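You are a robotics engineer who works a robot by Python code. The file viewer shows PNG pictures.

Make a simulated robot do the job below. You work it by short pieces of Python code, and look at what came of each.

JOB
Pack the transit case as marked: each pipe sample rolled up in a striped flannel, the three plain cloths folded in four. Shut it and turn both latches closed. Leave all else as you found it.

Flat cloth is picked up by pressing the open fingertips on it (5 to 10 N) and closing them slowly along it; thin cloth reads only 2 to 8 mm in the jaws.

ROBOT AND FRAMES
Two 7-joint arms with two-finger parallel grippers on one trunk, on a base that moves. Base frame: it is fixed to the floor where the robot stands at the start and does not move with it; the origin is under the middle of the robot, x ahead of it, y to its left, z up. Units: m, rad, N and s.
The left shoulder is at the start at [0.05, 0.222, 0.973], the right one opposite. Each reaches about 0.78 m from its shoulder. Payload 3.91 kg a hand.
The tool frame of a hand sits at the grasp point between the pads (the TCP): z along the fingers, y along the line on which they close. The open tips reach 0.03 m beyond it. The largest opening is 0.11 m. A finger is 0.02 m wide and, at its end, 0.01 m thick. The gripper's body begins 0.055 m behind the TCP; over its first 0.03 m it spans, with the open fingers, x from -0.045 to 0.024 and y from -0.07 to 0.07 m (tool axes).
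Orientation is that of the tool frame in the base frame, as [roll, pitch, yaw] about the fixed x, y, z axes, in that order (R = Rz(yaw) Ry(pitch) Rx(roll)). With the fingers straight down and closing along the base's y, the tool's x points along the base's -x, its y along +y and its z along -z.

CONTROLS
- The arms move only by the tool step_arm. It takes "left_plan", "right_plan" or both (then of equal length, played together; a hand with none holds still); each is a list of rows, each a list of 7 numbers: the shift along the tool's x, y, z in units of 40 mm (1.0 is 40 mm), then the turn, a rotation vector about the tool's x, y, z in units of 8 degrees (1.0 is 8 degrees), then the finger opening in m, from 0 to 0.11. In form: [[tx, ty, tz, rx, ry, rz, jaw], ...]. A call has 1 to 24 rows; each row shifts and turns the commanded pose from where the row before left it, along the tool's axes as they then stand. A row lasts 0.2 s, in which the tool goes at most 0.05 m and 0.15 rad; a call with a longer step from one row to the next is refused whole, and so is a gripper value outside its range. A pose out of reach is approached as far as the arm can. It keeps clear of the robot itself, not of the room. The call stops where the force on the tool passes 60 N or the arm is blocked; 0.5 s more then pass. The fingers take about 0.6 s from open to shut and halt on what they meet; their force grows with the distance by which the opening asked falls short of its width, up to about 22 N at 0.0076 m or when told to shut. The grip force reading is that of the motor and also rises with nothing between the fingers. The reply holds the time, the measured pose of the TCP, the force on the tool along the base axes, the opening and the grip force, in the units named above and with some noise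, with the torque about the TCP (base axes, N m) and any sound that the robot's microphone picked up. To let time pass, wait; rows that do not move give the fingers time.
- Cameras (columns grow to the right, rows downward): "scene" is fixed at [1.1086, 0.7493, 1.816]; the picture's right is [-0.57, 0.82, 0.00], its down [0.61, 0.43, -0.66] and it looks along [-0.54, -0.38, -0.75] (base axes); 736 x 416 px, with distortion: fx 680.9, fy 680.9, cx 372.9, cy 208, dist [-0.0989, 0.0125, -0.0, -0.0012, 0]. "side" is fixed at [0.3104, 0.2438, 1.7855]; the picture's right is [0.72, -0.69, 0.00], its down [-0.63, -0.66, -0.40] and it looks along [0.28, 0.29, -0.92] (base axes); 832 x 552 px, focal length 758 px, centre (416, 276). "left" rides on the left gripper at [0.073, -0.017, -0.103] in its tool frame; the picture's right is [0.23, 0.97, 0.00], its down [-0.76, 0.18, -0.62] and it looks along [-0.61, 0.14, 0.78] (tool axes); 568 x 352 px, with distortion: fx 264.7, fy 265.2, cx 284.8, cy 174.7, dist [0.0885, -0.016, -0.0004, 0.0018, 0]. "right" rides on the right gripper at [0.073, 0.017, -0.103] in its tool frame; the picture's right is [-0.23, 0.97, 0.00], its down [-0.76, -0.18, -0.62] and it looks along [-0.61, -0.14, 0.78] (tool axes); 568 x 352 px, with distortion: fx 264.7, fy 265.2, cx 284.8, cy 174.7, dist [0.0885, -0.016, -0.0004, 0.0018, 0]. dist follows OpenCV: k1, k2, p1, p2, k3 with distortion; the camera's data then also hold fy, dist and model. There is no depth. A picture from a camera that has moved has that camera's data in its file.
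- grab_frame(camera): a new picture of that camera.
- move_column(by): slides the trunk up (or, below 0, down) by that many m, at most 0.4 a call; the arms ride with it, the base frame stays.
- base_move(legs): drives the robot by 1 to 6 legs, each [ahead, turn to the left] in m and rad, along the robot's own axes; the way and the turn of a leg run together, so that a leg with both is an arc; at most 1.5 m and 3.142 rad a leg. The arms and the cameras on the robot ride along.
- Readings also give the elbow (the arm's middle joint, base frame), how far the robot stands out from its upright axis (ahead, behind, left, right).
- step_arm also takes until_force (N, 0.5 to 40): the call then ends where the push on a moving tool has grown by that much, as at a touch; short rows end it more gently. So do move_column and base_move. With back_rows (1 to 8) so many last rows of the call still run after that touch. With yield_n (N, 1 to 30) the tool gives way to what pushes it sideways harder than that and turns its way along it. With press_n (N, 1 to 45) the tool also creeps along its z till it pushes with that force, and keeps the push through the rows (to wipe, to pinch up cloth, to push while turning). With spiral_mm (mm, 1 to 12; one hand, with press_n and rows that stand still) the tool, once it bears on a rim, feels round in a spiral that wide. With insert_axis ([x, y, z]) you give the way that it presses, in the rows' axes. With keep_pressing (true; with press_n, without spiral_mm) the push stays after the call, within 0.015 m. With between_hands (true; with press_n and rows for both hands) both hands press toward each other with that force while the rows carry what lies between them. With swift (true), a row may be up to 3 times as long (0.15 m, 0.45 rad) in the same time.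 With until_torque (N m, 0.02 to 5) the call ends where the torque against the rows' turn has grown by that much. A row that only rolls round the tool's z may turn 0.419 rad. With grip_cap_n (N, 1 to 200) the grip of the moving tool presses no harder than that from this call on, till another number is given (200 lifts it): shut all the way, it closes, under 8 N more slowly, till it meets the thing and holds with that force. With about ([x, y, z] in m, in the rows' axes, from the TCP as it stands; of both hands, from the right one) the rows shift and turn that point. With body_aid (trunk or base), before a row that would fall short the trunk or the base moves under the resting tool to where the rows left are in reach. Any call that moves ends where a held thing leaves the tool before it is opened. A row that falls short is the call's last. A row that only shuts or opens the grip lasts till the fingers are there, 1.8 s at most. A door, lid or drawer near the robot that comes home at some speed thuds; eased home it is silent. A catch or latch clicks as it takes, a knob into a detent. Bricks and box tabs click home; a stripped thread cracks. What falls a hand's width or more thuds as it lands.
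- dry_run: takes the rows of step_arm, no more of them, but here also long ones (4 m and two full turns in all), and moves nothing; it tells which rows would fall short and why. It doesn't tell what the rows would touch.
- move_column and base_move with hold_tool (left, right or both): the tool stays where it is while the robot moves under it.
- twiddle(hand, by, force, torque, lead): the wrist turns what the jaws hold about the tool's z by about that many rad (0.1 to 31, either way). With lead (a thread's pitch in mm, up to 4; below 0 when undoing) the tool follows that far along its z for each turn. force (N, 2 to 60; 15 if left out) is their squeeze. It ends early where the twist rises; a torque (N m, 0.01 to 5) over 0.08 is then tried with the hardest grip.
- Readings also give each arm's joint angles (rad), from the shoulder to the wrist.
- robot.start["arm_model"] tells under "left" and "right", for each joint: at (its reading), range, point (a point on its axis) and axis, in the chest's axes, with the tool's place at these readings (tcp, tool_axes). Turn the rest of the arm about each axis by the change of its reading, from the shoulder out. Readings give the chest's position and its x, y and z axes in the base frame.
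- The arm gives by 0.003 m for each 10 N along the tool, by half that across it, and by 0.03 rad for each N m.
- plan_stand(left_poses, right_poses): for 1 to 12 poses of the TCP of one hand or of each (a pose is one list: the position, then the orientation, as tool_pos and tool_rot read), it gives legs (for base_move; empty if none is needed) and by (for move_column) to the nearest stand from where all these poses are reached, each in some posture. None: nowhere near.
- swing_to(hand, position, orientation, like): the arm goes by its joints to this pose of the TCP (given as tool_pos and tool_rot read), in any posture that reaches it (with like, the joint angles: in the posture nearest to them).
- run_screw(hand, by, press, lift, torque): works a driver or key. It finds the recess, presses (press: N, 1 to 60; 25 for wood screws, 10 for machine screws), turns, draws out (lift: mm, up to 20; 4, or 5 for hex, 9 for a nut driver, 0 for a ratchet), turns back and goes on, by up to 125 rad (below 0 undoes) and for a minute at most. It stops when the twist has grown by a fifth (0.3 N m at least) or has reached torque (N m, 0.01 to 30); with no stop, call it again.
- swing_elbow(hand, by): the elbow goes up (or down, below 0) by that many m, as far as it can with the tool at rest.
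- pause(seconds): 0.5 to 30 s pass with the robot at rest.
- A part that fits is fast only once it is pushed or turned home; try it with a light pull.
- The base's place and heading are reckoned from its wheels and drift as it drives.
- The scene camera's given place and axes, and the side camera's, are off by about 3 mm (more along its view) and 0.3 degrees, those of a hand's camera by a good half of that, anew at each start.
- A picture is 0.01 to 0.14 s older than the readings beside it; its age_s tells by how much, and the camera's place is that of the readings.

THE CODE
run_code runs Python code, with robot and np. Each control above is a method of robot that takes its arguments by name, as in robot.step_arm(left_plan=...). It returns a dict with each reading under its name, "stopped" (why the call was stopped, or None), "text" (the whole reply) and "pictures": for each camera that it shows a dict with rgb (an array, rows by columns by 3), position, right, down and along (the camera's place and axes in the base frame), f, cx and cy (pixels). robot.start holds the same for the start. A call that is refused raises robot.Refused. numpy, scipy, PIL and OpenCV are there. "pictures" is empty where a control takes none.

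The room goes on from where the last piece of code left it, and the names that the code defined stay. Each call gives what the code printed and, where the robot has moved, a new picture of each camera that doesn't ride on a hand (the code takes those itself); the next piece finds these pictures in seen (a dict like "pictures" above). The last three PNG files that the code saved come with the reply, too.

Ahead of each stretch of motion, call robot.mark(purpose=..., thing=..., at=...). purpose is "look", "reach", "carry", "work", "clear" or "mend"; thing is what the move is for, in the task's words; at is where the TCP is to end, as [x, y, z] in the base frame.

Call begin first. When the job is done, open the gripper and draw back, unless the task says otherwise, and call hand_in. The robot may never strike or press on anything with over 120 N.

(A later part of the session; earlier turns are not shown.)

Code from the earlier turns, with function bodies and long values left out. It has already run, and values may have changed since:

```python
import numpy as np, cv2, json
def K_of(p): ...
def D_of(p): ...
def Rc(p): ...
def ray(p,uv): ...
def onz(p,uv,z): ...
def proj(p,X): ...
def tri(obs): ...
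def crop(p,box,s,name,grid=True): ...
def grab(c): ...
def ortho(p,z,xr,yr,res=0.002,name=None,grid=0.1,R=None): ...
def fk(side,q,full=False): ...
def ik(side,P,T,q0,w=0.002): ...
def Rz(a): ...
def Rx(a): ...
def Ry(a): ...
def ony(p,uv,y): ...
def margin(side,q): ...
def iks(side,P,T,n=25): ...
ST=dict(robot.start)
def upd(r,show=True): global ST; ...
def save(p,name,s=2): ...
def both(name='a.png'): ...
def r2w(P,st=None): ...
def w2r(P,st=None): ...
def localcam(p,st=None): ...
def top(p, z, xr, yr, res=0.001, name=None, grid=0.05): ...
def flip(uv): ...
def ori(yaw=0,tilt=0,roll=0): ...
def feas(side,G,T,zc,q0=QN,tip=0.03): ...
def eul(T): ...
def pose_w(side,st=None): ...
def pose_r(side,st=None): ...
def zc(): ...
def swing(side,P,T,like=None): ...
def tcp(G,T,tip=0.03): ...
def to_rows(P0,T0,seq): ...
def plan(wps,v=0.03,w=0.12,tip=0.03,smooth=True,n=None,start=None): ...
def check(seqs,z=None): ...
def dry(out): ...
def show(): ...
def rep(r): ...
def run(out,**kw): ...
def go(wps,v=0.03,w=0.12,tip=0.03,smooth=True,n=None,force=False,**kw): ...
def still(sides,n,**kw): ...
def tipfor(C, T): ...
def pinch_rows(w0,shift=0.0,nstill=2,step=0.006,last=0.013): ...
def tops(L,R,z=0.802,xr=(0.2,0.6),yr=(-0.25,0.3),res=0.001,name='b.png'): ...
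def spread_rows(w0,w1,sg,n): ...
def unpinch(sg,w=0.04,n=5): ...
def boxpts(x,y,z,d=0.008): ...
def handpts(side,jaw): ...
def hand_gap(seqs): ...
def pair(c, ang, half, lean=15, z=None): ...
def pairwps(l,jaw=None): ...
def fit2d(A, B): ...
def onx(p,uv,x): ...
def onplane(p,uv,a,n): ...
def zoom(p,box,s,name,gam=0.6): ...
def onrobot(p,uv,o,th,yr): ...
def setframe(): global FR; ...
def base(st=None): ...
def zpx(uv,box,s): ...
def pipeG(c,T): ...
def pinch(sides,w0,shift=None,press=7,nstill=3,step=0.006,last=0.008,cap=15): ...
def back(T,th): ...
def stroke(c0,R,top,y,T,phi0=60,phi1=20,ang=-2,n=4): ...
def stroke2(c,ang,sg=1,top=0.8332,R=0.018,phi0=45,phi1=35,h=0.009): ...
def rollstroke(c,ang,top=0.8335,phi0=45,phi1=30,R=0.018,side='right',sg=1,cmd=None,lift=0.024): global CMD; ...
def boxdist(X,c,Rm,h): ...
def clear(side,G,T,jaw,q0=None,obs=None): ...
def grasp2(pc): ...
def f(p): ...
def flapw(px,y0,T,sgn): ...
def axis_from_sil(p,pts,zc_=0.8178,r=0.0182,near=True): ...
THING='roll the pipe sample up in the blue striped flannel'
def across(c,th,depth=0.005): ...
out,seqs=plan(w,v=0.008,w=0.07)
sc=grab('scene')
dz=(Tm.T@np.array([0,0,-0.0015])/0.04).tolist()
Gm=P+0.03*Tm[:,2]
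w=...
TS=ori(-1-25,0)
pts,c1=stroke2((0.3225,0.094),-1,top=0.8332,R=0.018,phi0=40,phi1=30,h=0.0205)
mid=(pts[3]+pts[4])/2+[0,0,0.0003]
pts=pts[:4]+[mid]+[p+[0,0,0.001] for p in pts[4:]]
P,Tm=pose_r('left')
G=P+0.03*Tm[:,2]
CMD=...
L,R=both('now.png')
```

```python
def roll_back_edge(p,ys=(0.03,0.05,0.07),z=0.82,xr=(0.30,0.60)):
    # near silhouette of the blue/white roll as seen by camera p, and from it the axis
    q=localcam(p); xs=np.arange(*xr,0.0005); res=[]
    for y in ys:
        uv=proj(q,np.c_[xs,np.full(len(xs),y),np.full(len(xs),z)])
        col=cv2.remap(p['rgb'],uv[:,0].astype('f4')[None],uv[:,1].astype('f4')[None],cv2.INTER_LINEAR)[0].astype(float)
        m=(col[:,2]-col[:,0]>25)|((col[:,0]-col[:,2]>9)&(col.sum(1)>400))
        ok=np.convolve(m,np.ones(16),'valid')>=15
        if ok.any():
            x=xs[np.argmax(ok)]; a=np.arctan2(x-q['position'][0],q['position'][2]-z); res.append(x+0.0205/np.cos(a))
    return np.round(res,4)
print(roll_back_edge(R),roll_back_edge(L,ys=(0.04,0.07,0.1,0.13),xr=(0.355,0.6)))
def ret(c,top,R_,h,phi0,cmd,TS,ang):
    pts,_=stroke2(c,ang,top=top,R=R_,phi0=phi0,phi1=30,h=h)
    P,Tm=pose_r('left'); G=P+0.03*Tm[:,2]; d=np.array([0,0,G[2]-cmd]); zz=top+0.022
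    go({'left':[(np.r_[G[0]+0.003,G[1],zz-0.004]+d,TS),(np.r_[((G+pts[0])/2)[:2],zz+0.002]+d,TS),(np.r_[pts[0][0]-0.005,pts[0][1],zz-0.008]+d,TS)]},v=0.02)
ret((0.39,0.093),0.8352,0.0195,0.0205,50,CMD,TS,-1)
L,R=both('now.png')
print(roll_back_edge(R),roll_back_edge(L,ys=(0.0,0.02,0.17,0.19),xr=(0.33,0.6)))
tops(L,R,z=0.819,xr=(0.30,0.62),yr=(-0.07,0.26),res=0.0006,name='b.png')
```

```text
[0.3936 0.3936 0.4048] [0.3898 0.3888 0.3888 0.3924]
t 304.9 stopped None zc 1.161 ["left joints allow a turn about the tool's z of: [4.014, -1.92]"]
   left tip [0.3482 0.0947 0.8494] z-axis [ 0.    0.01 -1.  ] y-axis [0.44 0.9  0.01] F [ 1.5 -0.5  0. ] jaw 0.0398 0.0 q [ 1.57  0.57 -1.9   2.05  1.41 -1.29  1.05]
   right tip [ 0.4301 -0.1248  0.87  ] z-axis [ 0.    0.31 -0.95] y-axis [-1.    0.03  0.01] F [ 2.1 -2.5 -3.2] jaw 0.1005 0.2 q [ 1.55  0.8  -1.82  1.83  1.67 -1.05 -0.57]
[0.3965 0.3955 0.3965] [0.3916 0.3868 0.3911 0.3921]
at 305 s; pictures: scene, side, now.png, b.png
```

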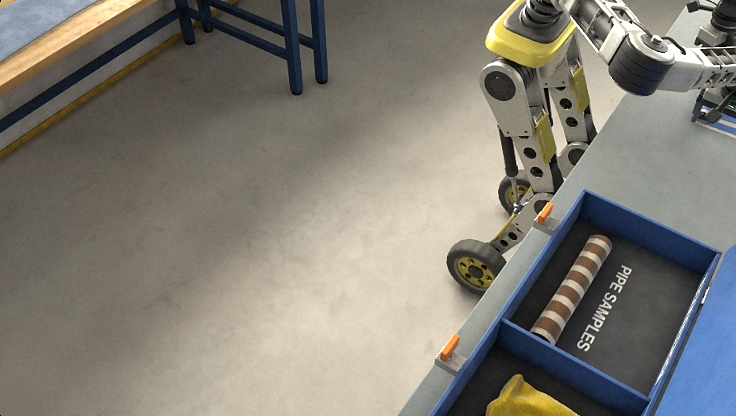

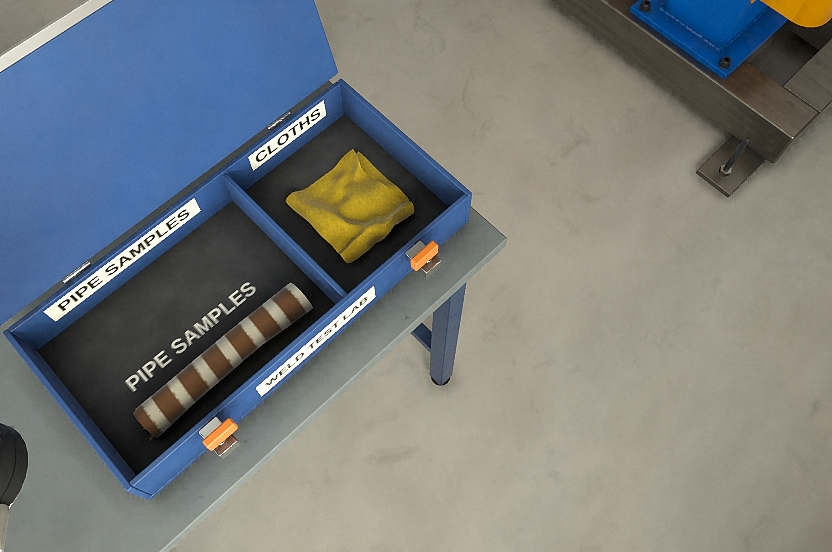

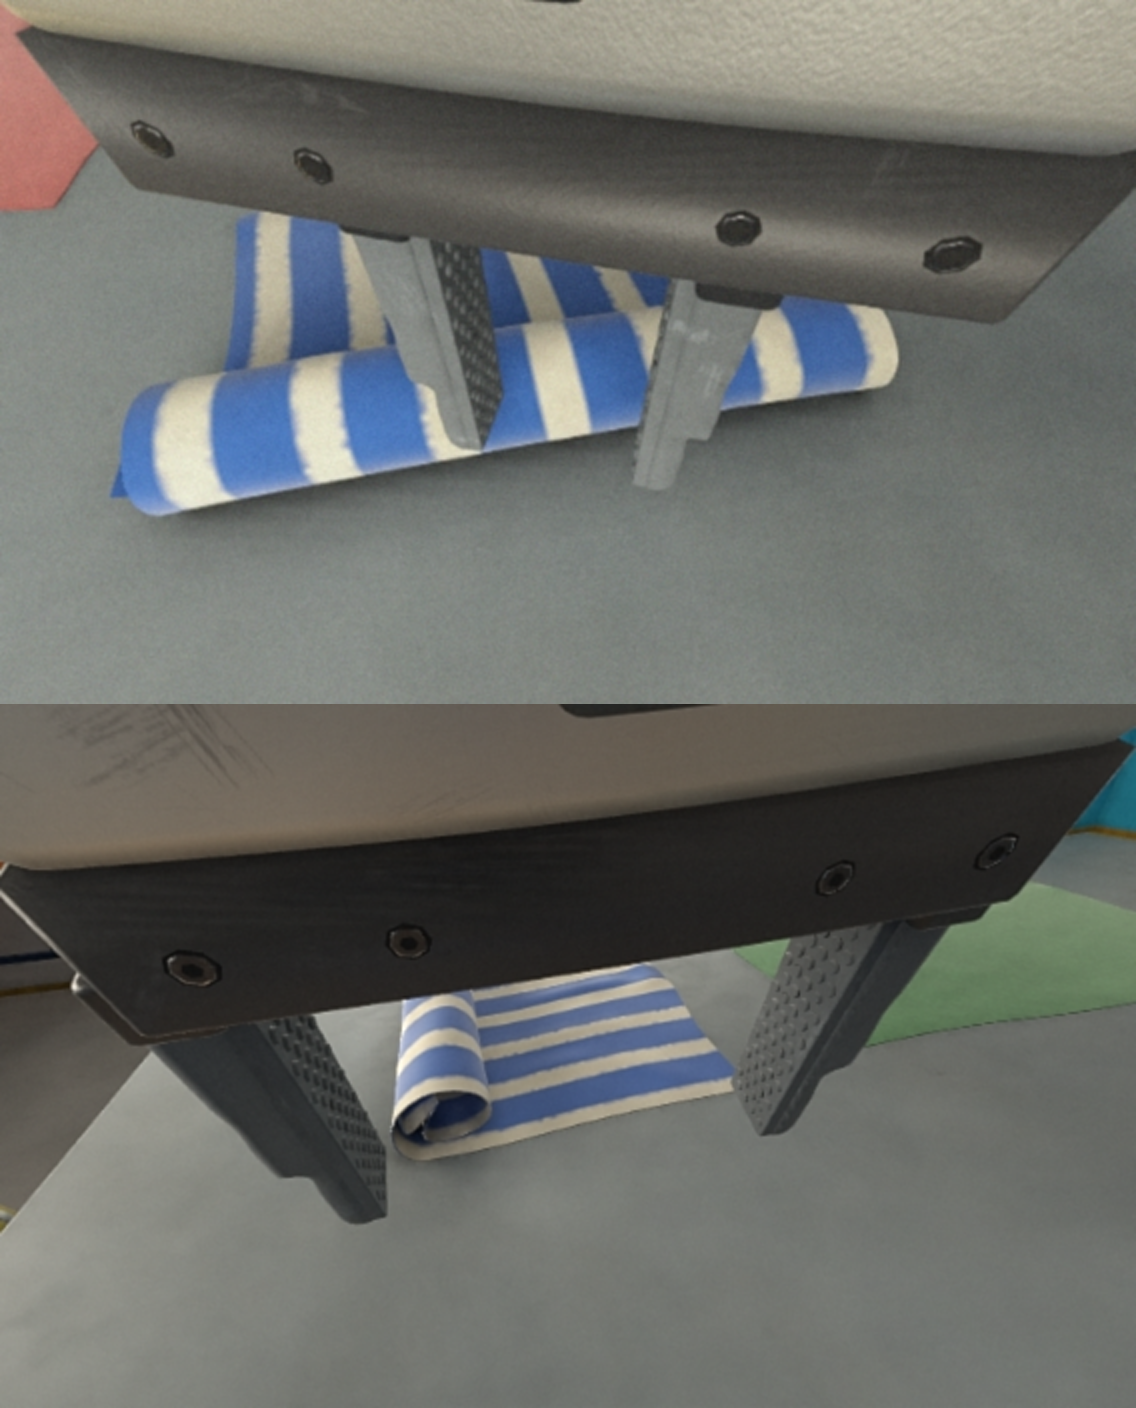

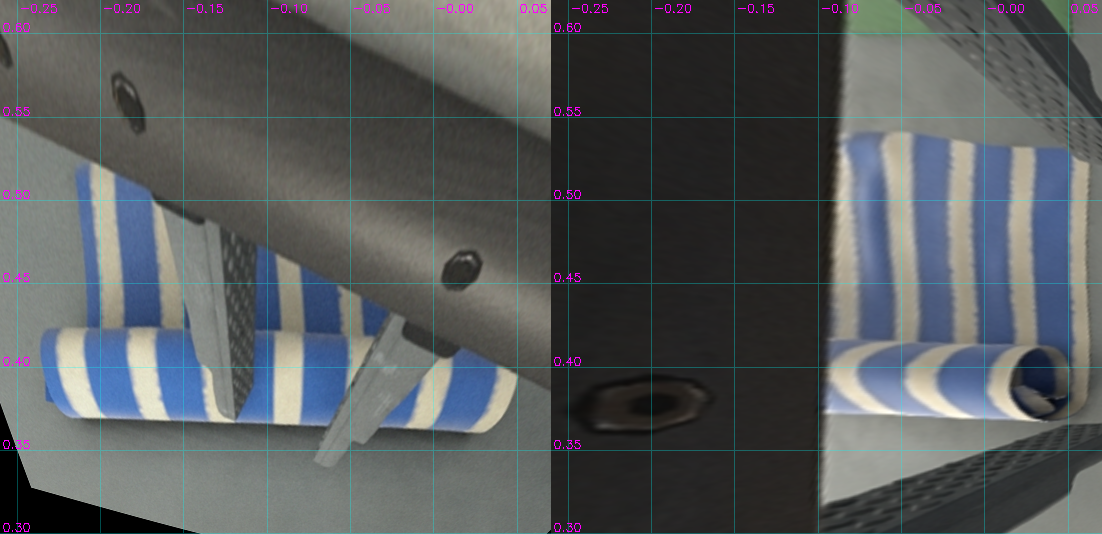

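```python
def longstroke(c,top,R_,phi0,phi1,h=0.0205,ang=0):
    global CMD
    pts,c1=stroke2(c,ang,top=top,R=R_,phi0=phi0,phi1=phi1,h=h)
    robot.mark(purpose='work',thing=THING,at=r2w(pts[-1]+[0,0,0.03]).tolist())
    go({'left':[(pts[0]+[-0.006,0,0.002],TS)]+[(p,TS) for p in pts]},v=0.0085,smooth=False); CMD=pts[-1][2]
    print('expected',c1); return c1
c1=longstroke((0.3915,0.094),0.8352,0.0195,48,36)
L,R=both('now.png')
print(roll_back_edge(R),roll_back_edge(L,ys=(0.0,0.02,0.05,0.1),xr=(0.43,0.6)))
tops(L,R,z=0.819,xr=(0.35,0.62),yr=(-0.07,0.26),res=0.0006,name='b.png')
```

```text
t 309.3 stopped None zc 1.164 ["left joints allow a turn about the tool's z of: [3.491, -2.443]"]
   left tip [0.4942 0.0934 0.832 ] z-axis [-0. -0. -1.] y-axis [ 0.43  0.9  -0.  ] F [-0.9 -1.1  3.2] jaw 0.0398 0.4 q [ 1.49  0.39 -1.82  1.39  1.55 -1.28  0.56]
   right tip [ 0.4301 -0.1248  0.8696] z-axis [ 0.    0.31 -0.95] y-axis [-1.    0.03  0.01] F [ 0.9 -2.4 -2.8] jaw 0.1005 0.0 q [ 1.54  0.8  -1.82  1.82  1.67 -1.04 -0.57]
expected [0.4611 0.094 ]
[0.4727 0.4696 0.4732] [0.4581 0.4597 0.4612 0.4632]
at 309 s; pictures: scene, side, now.png, b.png
```

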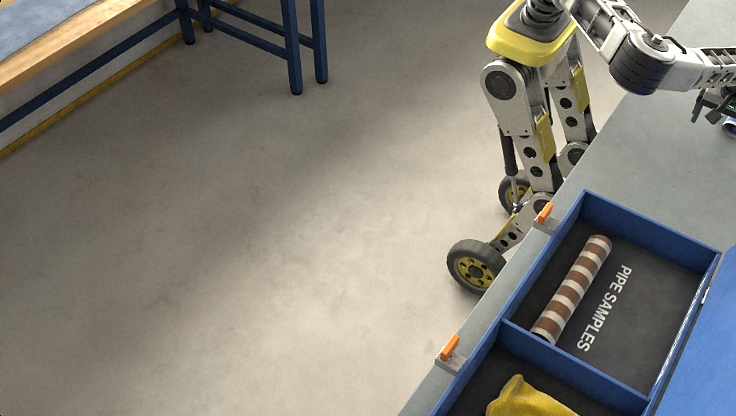

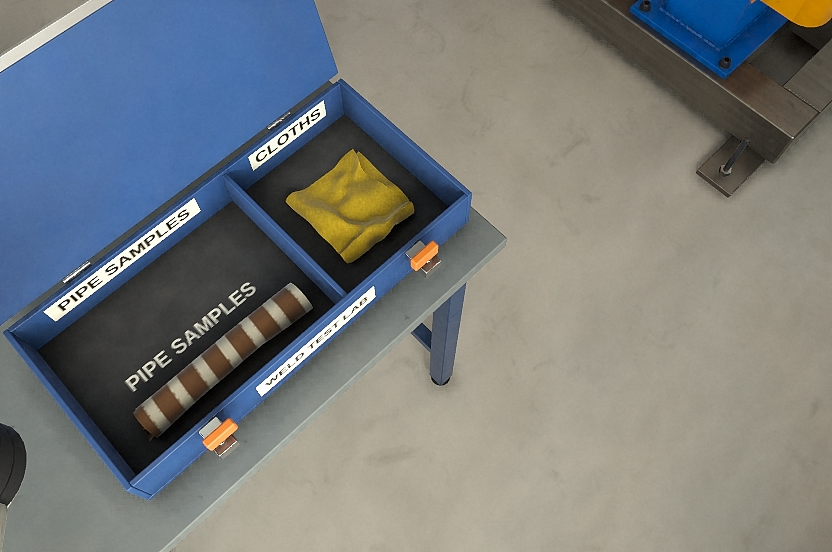

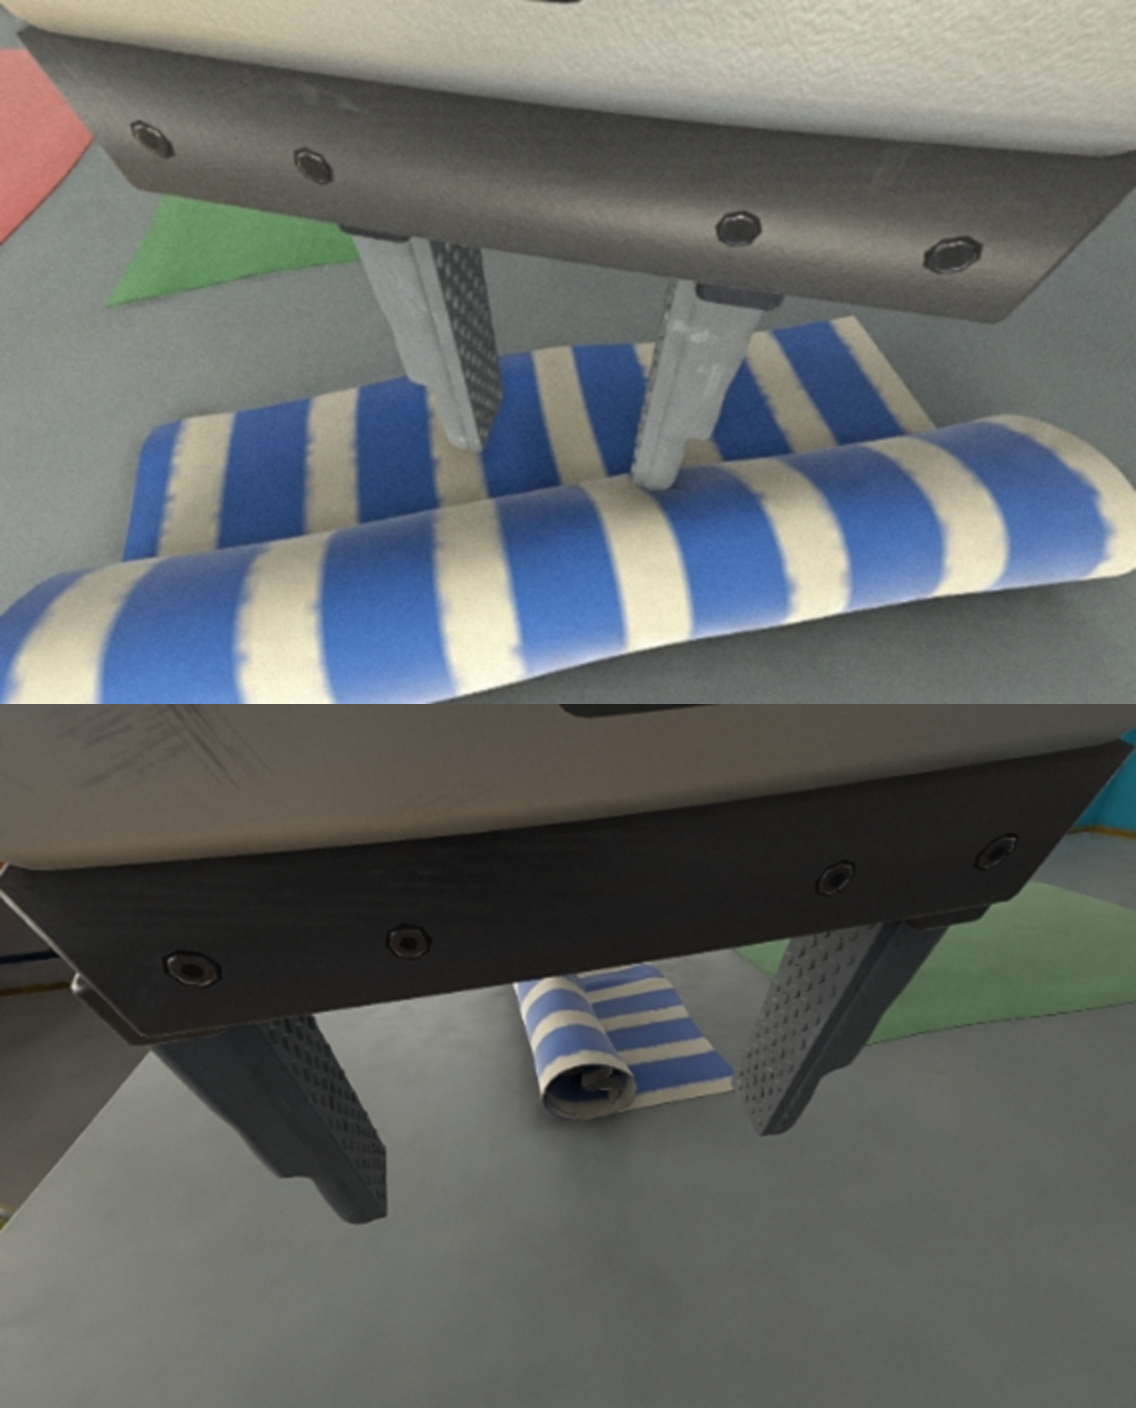

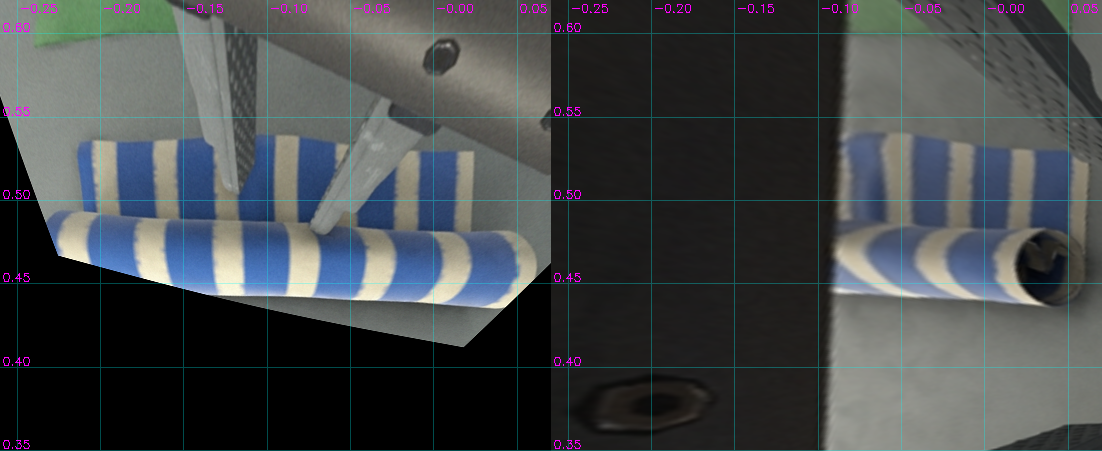

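```python
TS=ori(-2-31,0)
ret((0.464,0.094),0.836,0.020,0.023,48,CMD,TS,-2)
L,R=both('now.png')
xl=roll_back_edge(L,ys=(0.0,0.02,0.17,0.19),xr=(0.40,0.6)); xr_=roll_back_edge(R); print(xl,xr_)
if abs(np.median(xl)-0.464)<0.006:
    c1=longstroke((0.464,0.094),0.8360,0.020,48,45,h=0.023,ang=-1)
    L,R=both('now.png')
tops(L,R,z=0.819,xr=(0.40,0.65),yr=(-0.07,0.26),res=0.0006,name='b.png')
```

```text
t 310.9 stopped None zc 1.162 ["left joints allow a turn about the tool's z of: [3.665, -2.269]"]
   left tip [0.4198 0.0963 0.849 ] z-axis [ 0.  0. -1.] y-axis [0.55 0.84 0.  ] F [ 1.1 -2.3  0.9] jaw 0.0398 0.3 q [ 1.56  0.52 -1.87  1.78  1.5  -1.28  0.69]
   right tip [ 0.43   -0.1247  0.8697] z-axis [ 0.    0.31 -0.95] y-axis [-1.    0.03  0.01] F [ 1.  -3.9 -1.3] jaw 0.1005 0.1 q [ 1.57  0.8  -1.85  1.83  1.68 -1.03 -0.57]
[0.4577 0.4736 0.4625] [0.4727 0.4696 0.4722]
t 315.7 stopped None zc 1.165 ["left joints allow a turn about the tool's z of: [2.967, -2.967]"]
   left tip [0.5802 0.0918 0.8298] z-axis [-0. -0. -1.] y-axis [ 0.55  0.84 -0.  ] F [-1.7 -1.9  2.7] jaw 0.04 0.0 q [ 1.43  0.14 -1.75  0.77  1.62 -1.32  0.06]
   right tip [ 0.4301 -0.1248  0.8696] z-axis [ 0.    0.31 -0.95] y-axis [-1.    0.03  0.01] F [ 0.1 -2.8 -0.9] jaw 0.1005 0.0 q [ 1.57  0.8  -1.85  1.82  1.68 -1.03 -0.57]
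expected [0.5425 0.0926]
at 316 s; pictures: scene, side, now.png, b.png
```

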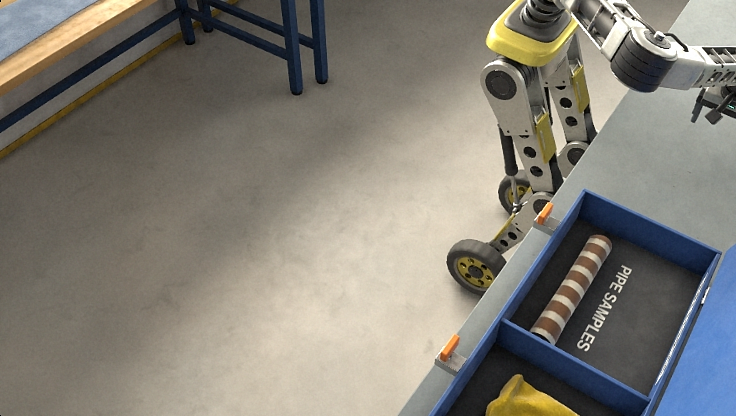

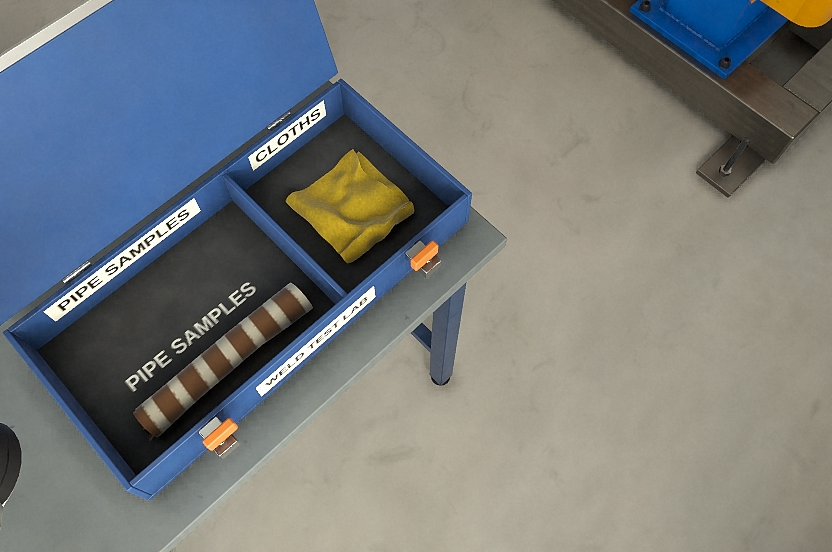

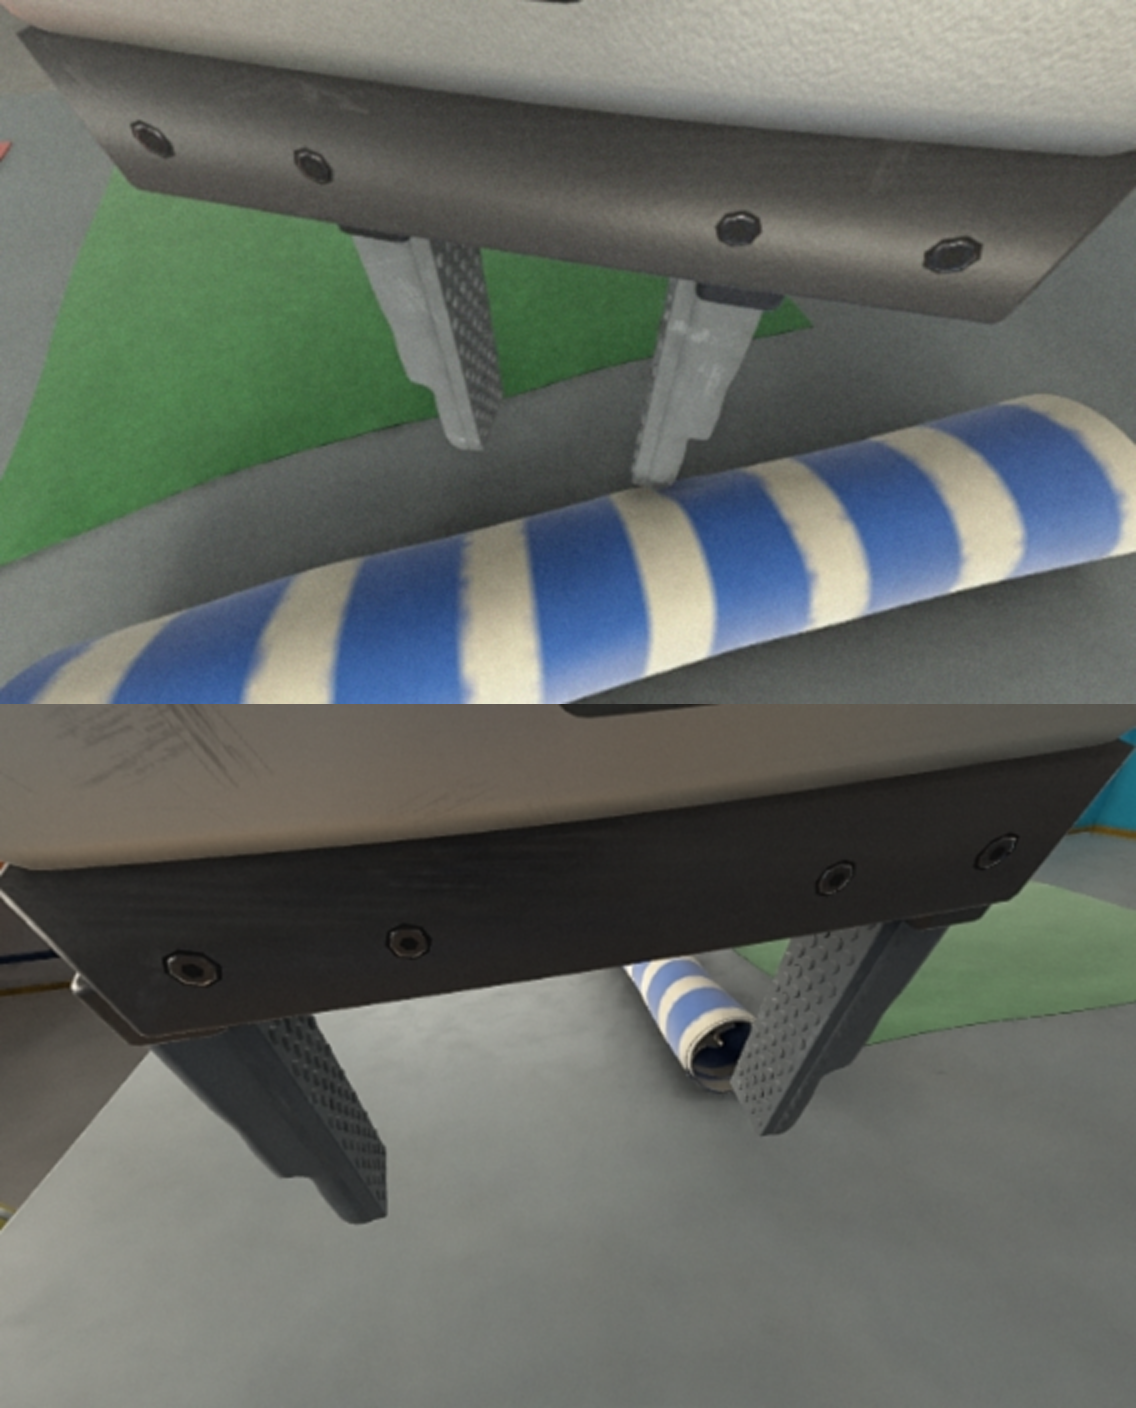

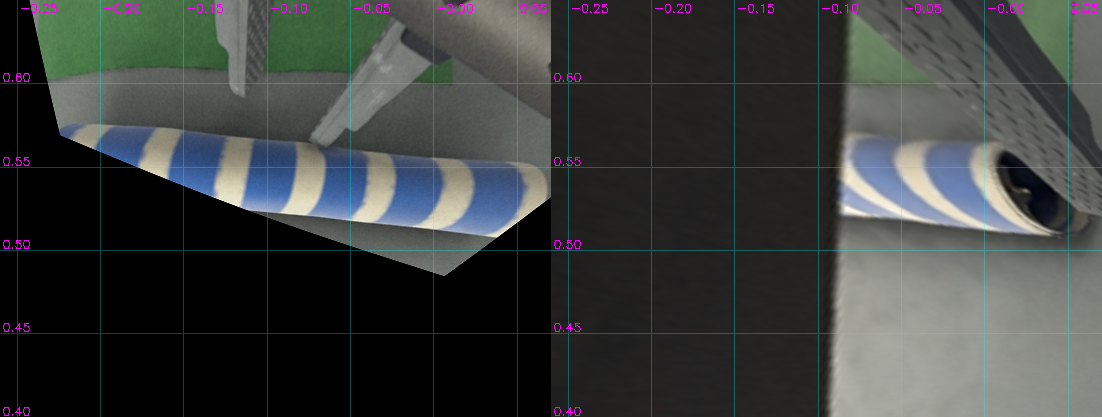

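```python
TB=ori(84.5,0)
def acrossR(c,th,depth,T0=None):
    T=back(TB if T0 is None else T0,th); return np.array(c,float)+depth*T[:,2],T
G0,T0=acrossR((0.543,0.086,0.8205),-11,0.010)
P,Tm=pose_r('left'); Gm=P+0.03*Tm[:,2]
robot.mark(purpose='reach',thing='pipe sample rolled in the blue flannel',at=r2w(G0-0.03*T0[:,2]).tolist())
w={'left':[(Gm+[0.002,0.002,0.032],ori(-31,4),0.04),([0.585,0.19,0.875],ori(-15,16),0.05),([0.595,0.27,0.87],ori(0,25),0.06),([0.597,0.275,0.868],ori(0,25),0.06)],
   'right':[([0.435,-0.115,0.872],ori(88,17),0.10),([0.47,-0.05,0.876],back(ori(87,11),-4),0.09),([0.515,0.04,0.872],back(ori(85,4),-9),0.08),(G0-0.048*T0[:,2],T0,0.074)]}
out,seqs=plan(w,v=0.028,w=0.13); print(check(seqs),hand_gap(seqs))
q,e=ik('right',G0-0.03*T0[:,2]-[0,0,zc()],T0,np.array(ST['right_joint angles'])); print(q.round(2),e)
```

```text
{'left': (np.float64(0.0), np.float64(0.62), array([ 1.5 ,  0.81, -1.78,  1.44,  1.24, -0.96,  0.77])), 'right': (np.float64(0.0), np.float64(0.21), array([ 1.52, -0.19, -1.89,  0.87,  1.56, -1.22, -0.37]))} [0.137 0.132 0.137 0.146 0.151 0.147 0.141 0.131 0.11  0.086 0.059]
[ 1.42 -0.27 -1.94  0.69  1.56 -1.14 -0.46] 0.00010597640793575312
at 316 s; pictures: none, as the robot has not moved
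```

```python
go(w,v=0.028,w=0.13)
L,R=both('now.png')
tops(L,R,z=0.819,xr=(0.42,0.72),yr=(-0.07,0.32),res=0.0007,name='b.png')
```

```text
t 318.6 stopped None zc 1.158 ["left joints allow a turn about the tool's z of: [3.84, -2.269]", "right joints allow a turn about the tool's z of: [3.316, -2.618]"]
   left tip [0.5967 0.2748 0.8684] z-axis [ 0.42  0.   -0.91] y-axis [-0.01  1.    0.  ] F [-3.1 -1.4  0.2] jaw 0.061 0.2 q [ 1.52  0.81 -1.78  1.45  1.25 -0.98  0.78]
   right tip [0.5351 0.0861 0.8577] z-axis [ 0.19 -0.   -0.98] y-axis [-0.98  0.1  -0.19] F [ 2.  -1.3 -0.8] jaw 0.0734 0.0 q [ 1.53 -0.19 -1.87  0.88  1.55 -1.24 -0.36]
at 319 s; pictures: scene, side, now.png, b.png
```

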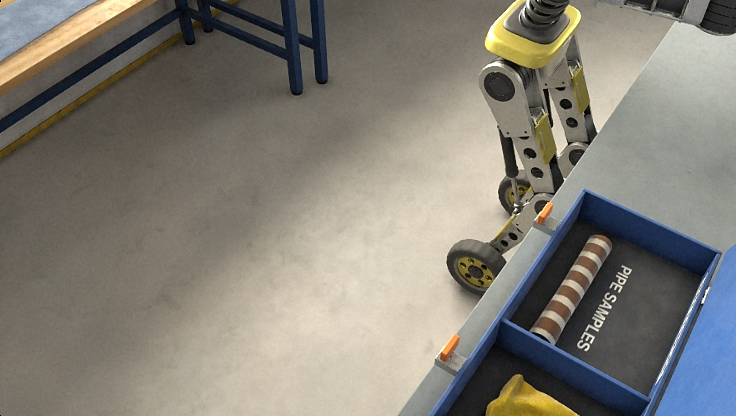

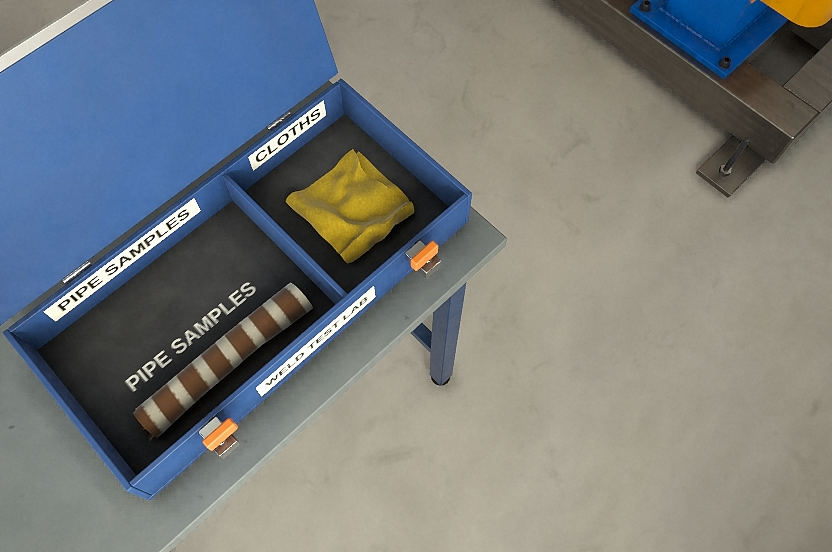

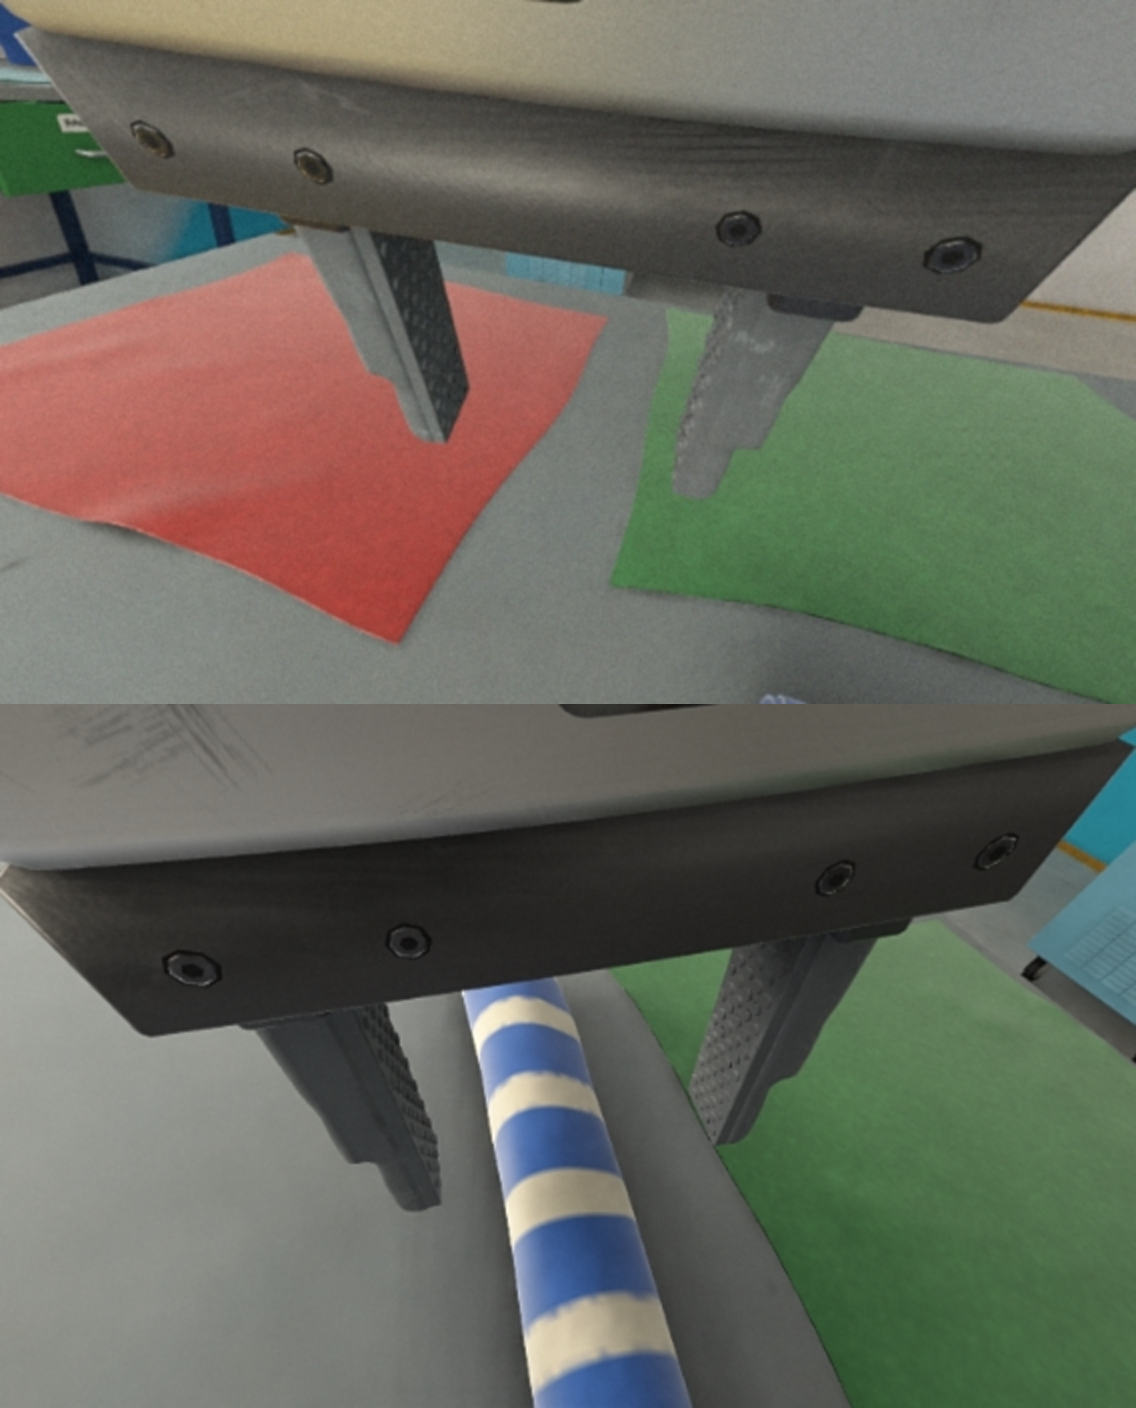

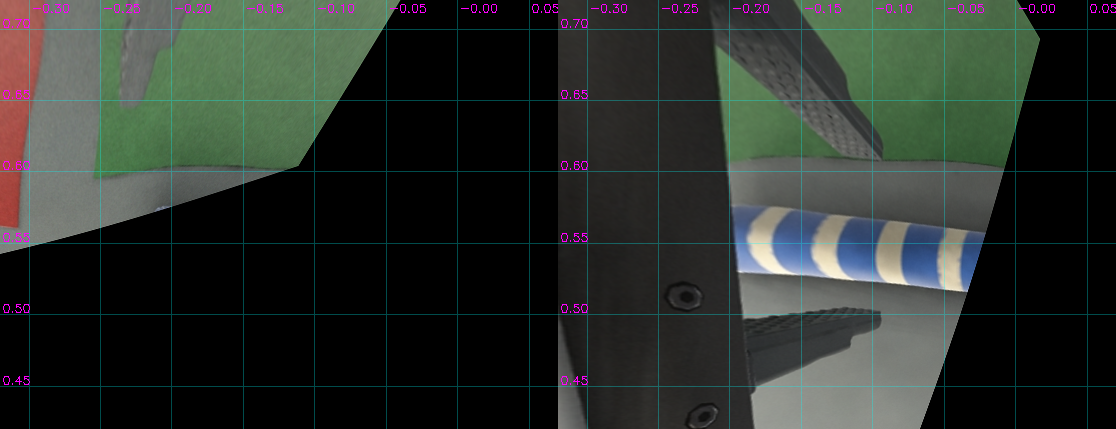

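```python
TB=ori(84,0)
G0,T0=acrossR((0.5435,0.089,0.8205),-11,0.0095)
go({'right':[(G0-0.02*T0[:,2],T0,0.068),(G0,T0,0.062)]},v=0.016)
run({'right':[[0,0,0,0,0,0,0.05],[0,0,0,0,0,0,0.0]]},grip_cap_n=200)
if ST['right_opening']>0.033:
    TC=ori(88.5,0)
    robot.mark(purpose='carry',thing='pipe sample rolled in the blue flannel',at=r2w([0.405,-0.657,0.845]).tolist())
    w={'right':[(G0+[-0.004,-0.002,0.028],T0),([0.50,0.02,0.885],back(ori(85,0),-8)),([0.44,-0.22,0.925],back(TC,-3)),([0.425,-0.45,0.93],back(TC,-3)),([0.435,-0.657,0.915],back(TC,-5))]}
    out,seqs=plan(w,v=0.034); print(check(seqs),hand_gap(seqs).min() if False else '')
    q=None
    print([clear('right',P+0.03*T[:,2],T,0.04)[:2] for P,T,j in seqs['right'][-10::3]])
```

```text
t 319.6 stopped None zc 1.158 ["right joints allow a turn about the tool's z of: [3.491, -2.443]"]
   left tip [0.5968 0.2747 0.8685] z-axis [ 0.42  0.   -0.91] y-axis [-0.01  1.    0.  ] F [-2.4 -1.2  0.5] jaw 0.061 0.1 q [ 1.52  0.81 -1.78  1.45  1.25 -0.98  0.78]
   right tip [0.5457 0.089  0.8107] z-axis [ 0.19 -0.   -0.98] y-axis [-0.98  0.1  -0.19] F [ 1.8 -3.1  0.1] jaw 0.0626 0.1 q [ 1.41 -0.27 -1.88  0.68  1.51 -1.18 -0.46]
t 320.9 stopped None zc 1.158 ["right joints allow a turn about the tool's z of: [3.491, -2.443]"]
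   left tip [0.5968 0.2748 0.8685] z-axis [ 0.42  0.   -0.91] y-axis [-0.01  1.    0.  ] F [-2.6 -1.4  0.5] jaw 0.061 0.1 q [ 1.52  0.81 -1.78  1.45  1.25 -0.98  0.78]
   right tip [0.5455 0.089  0.8105] z-axis [ 0.19 -0.   -0.98] y-axis [-0.98  0.1  -0.19] F [ 3.3 -1.8 -1.3] jaw 0.0373 21.7 q [ 1.41 -0.27 -1.88  0.68  1.51 -1.18 -0.46]
{'right': (np.float64(0.0), np.float64(0.19), array([ 1.65,  1.17, -1.88,  0.64,  1.83, -1.38, -2.11]))} 
[(np.float64(0.117), np.float64(0.156)), (np.float64(0.057), np.float64(0.115)), (np.float64(0.048), np.float64(0.112)), (np.float64(0.037), np.float64(0.106))]
at 321 s; pictures: scene, side
```

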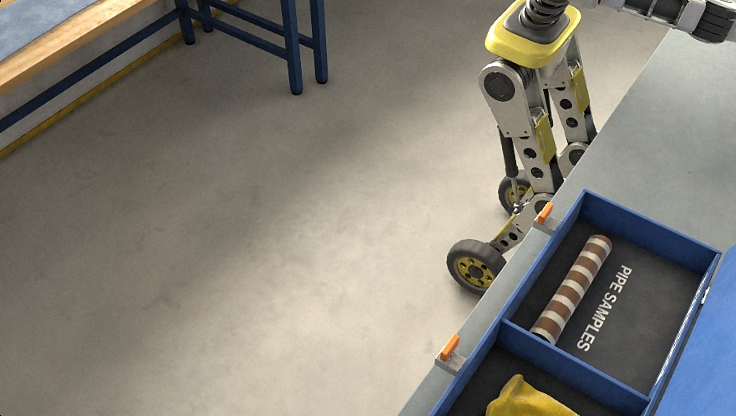

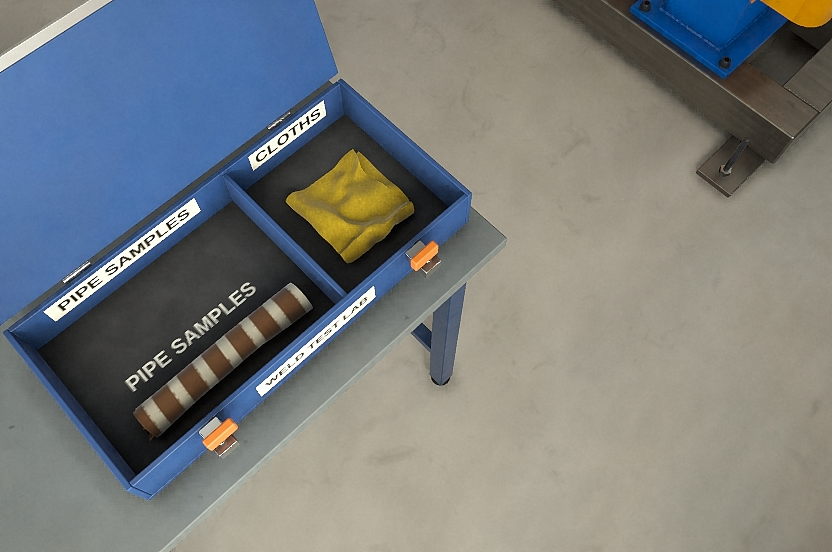

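```python
go(w,v=0.034)
L,R=both('now.png')
sc=grab('scene'); sd=grab('side')
crop(sc,(560,200,730,370),6,'a.png'); crop(sd,(30,170,290,390),4,'c.png')
```

```text
t 326.2 stopped None zc 1.161 ["right joints allow a turn about the tool's z of: [5.061, -0.873]"]
   left tip [0.5966 0.2746 0.8682] z-axis [ 0.42  0.01 -0.91] y-axis [-0.01  1.    0.  ] F [-1.7 -0.6  0.5] jaw 0.061 0.0 q [ 1.51  0.81 -1.79  1.44  1.25 -0.98  0.78]
   right tip [ 0.4329 -0.6564  0.9141] z-axis [ 0.09  0.01 -1.  ] y-axis [-1.    0.03 -0.09] F [ 0.5 -2.4 -4.5] jaw 0.0373 21.8 q [ 1.67  1.18 -1.93  0.65  1.86 -1.37 -2.11]
at 326 s; pictures: scene, side, now.png, a.png, c.png
```

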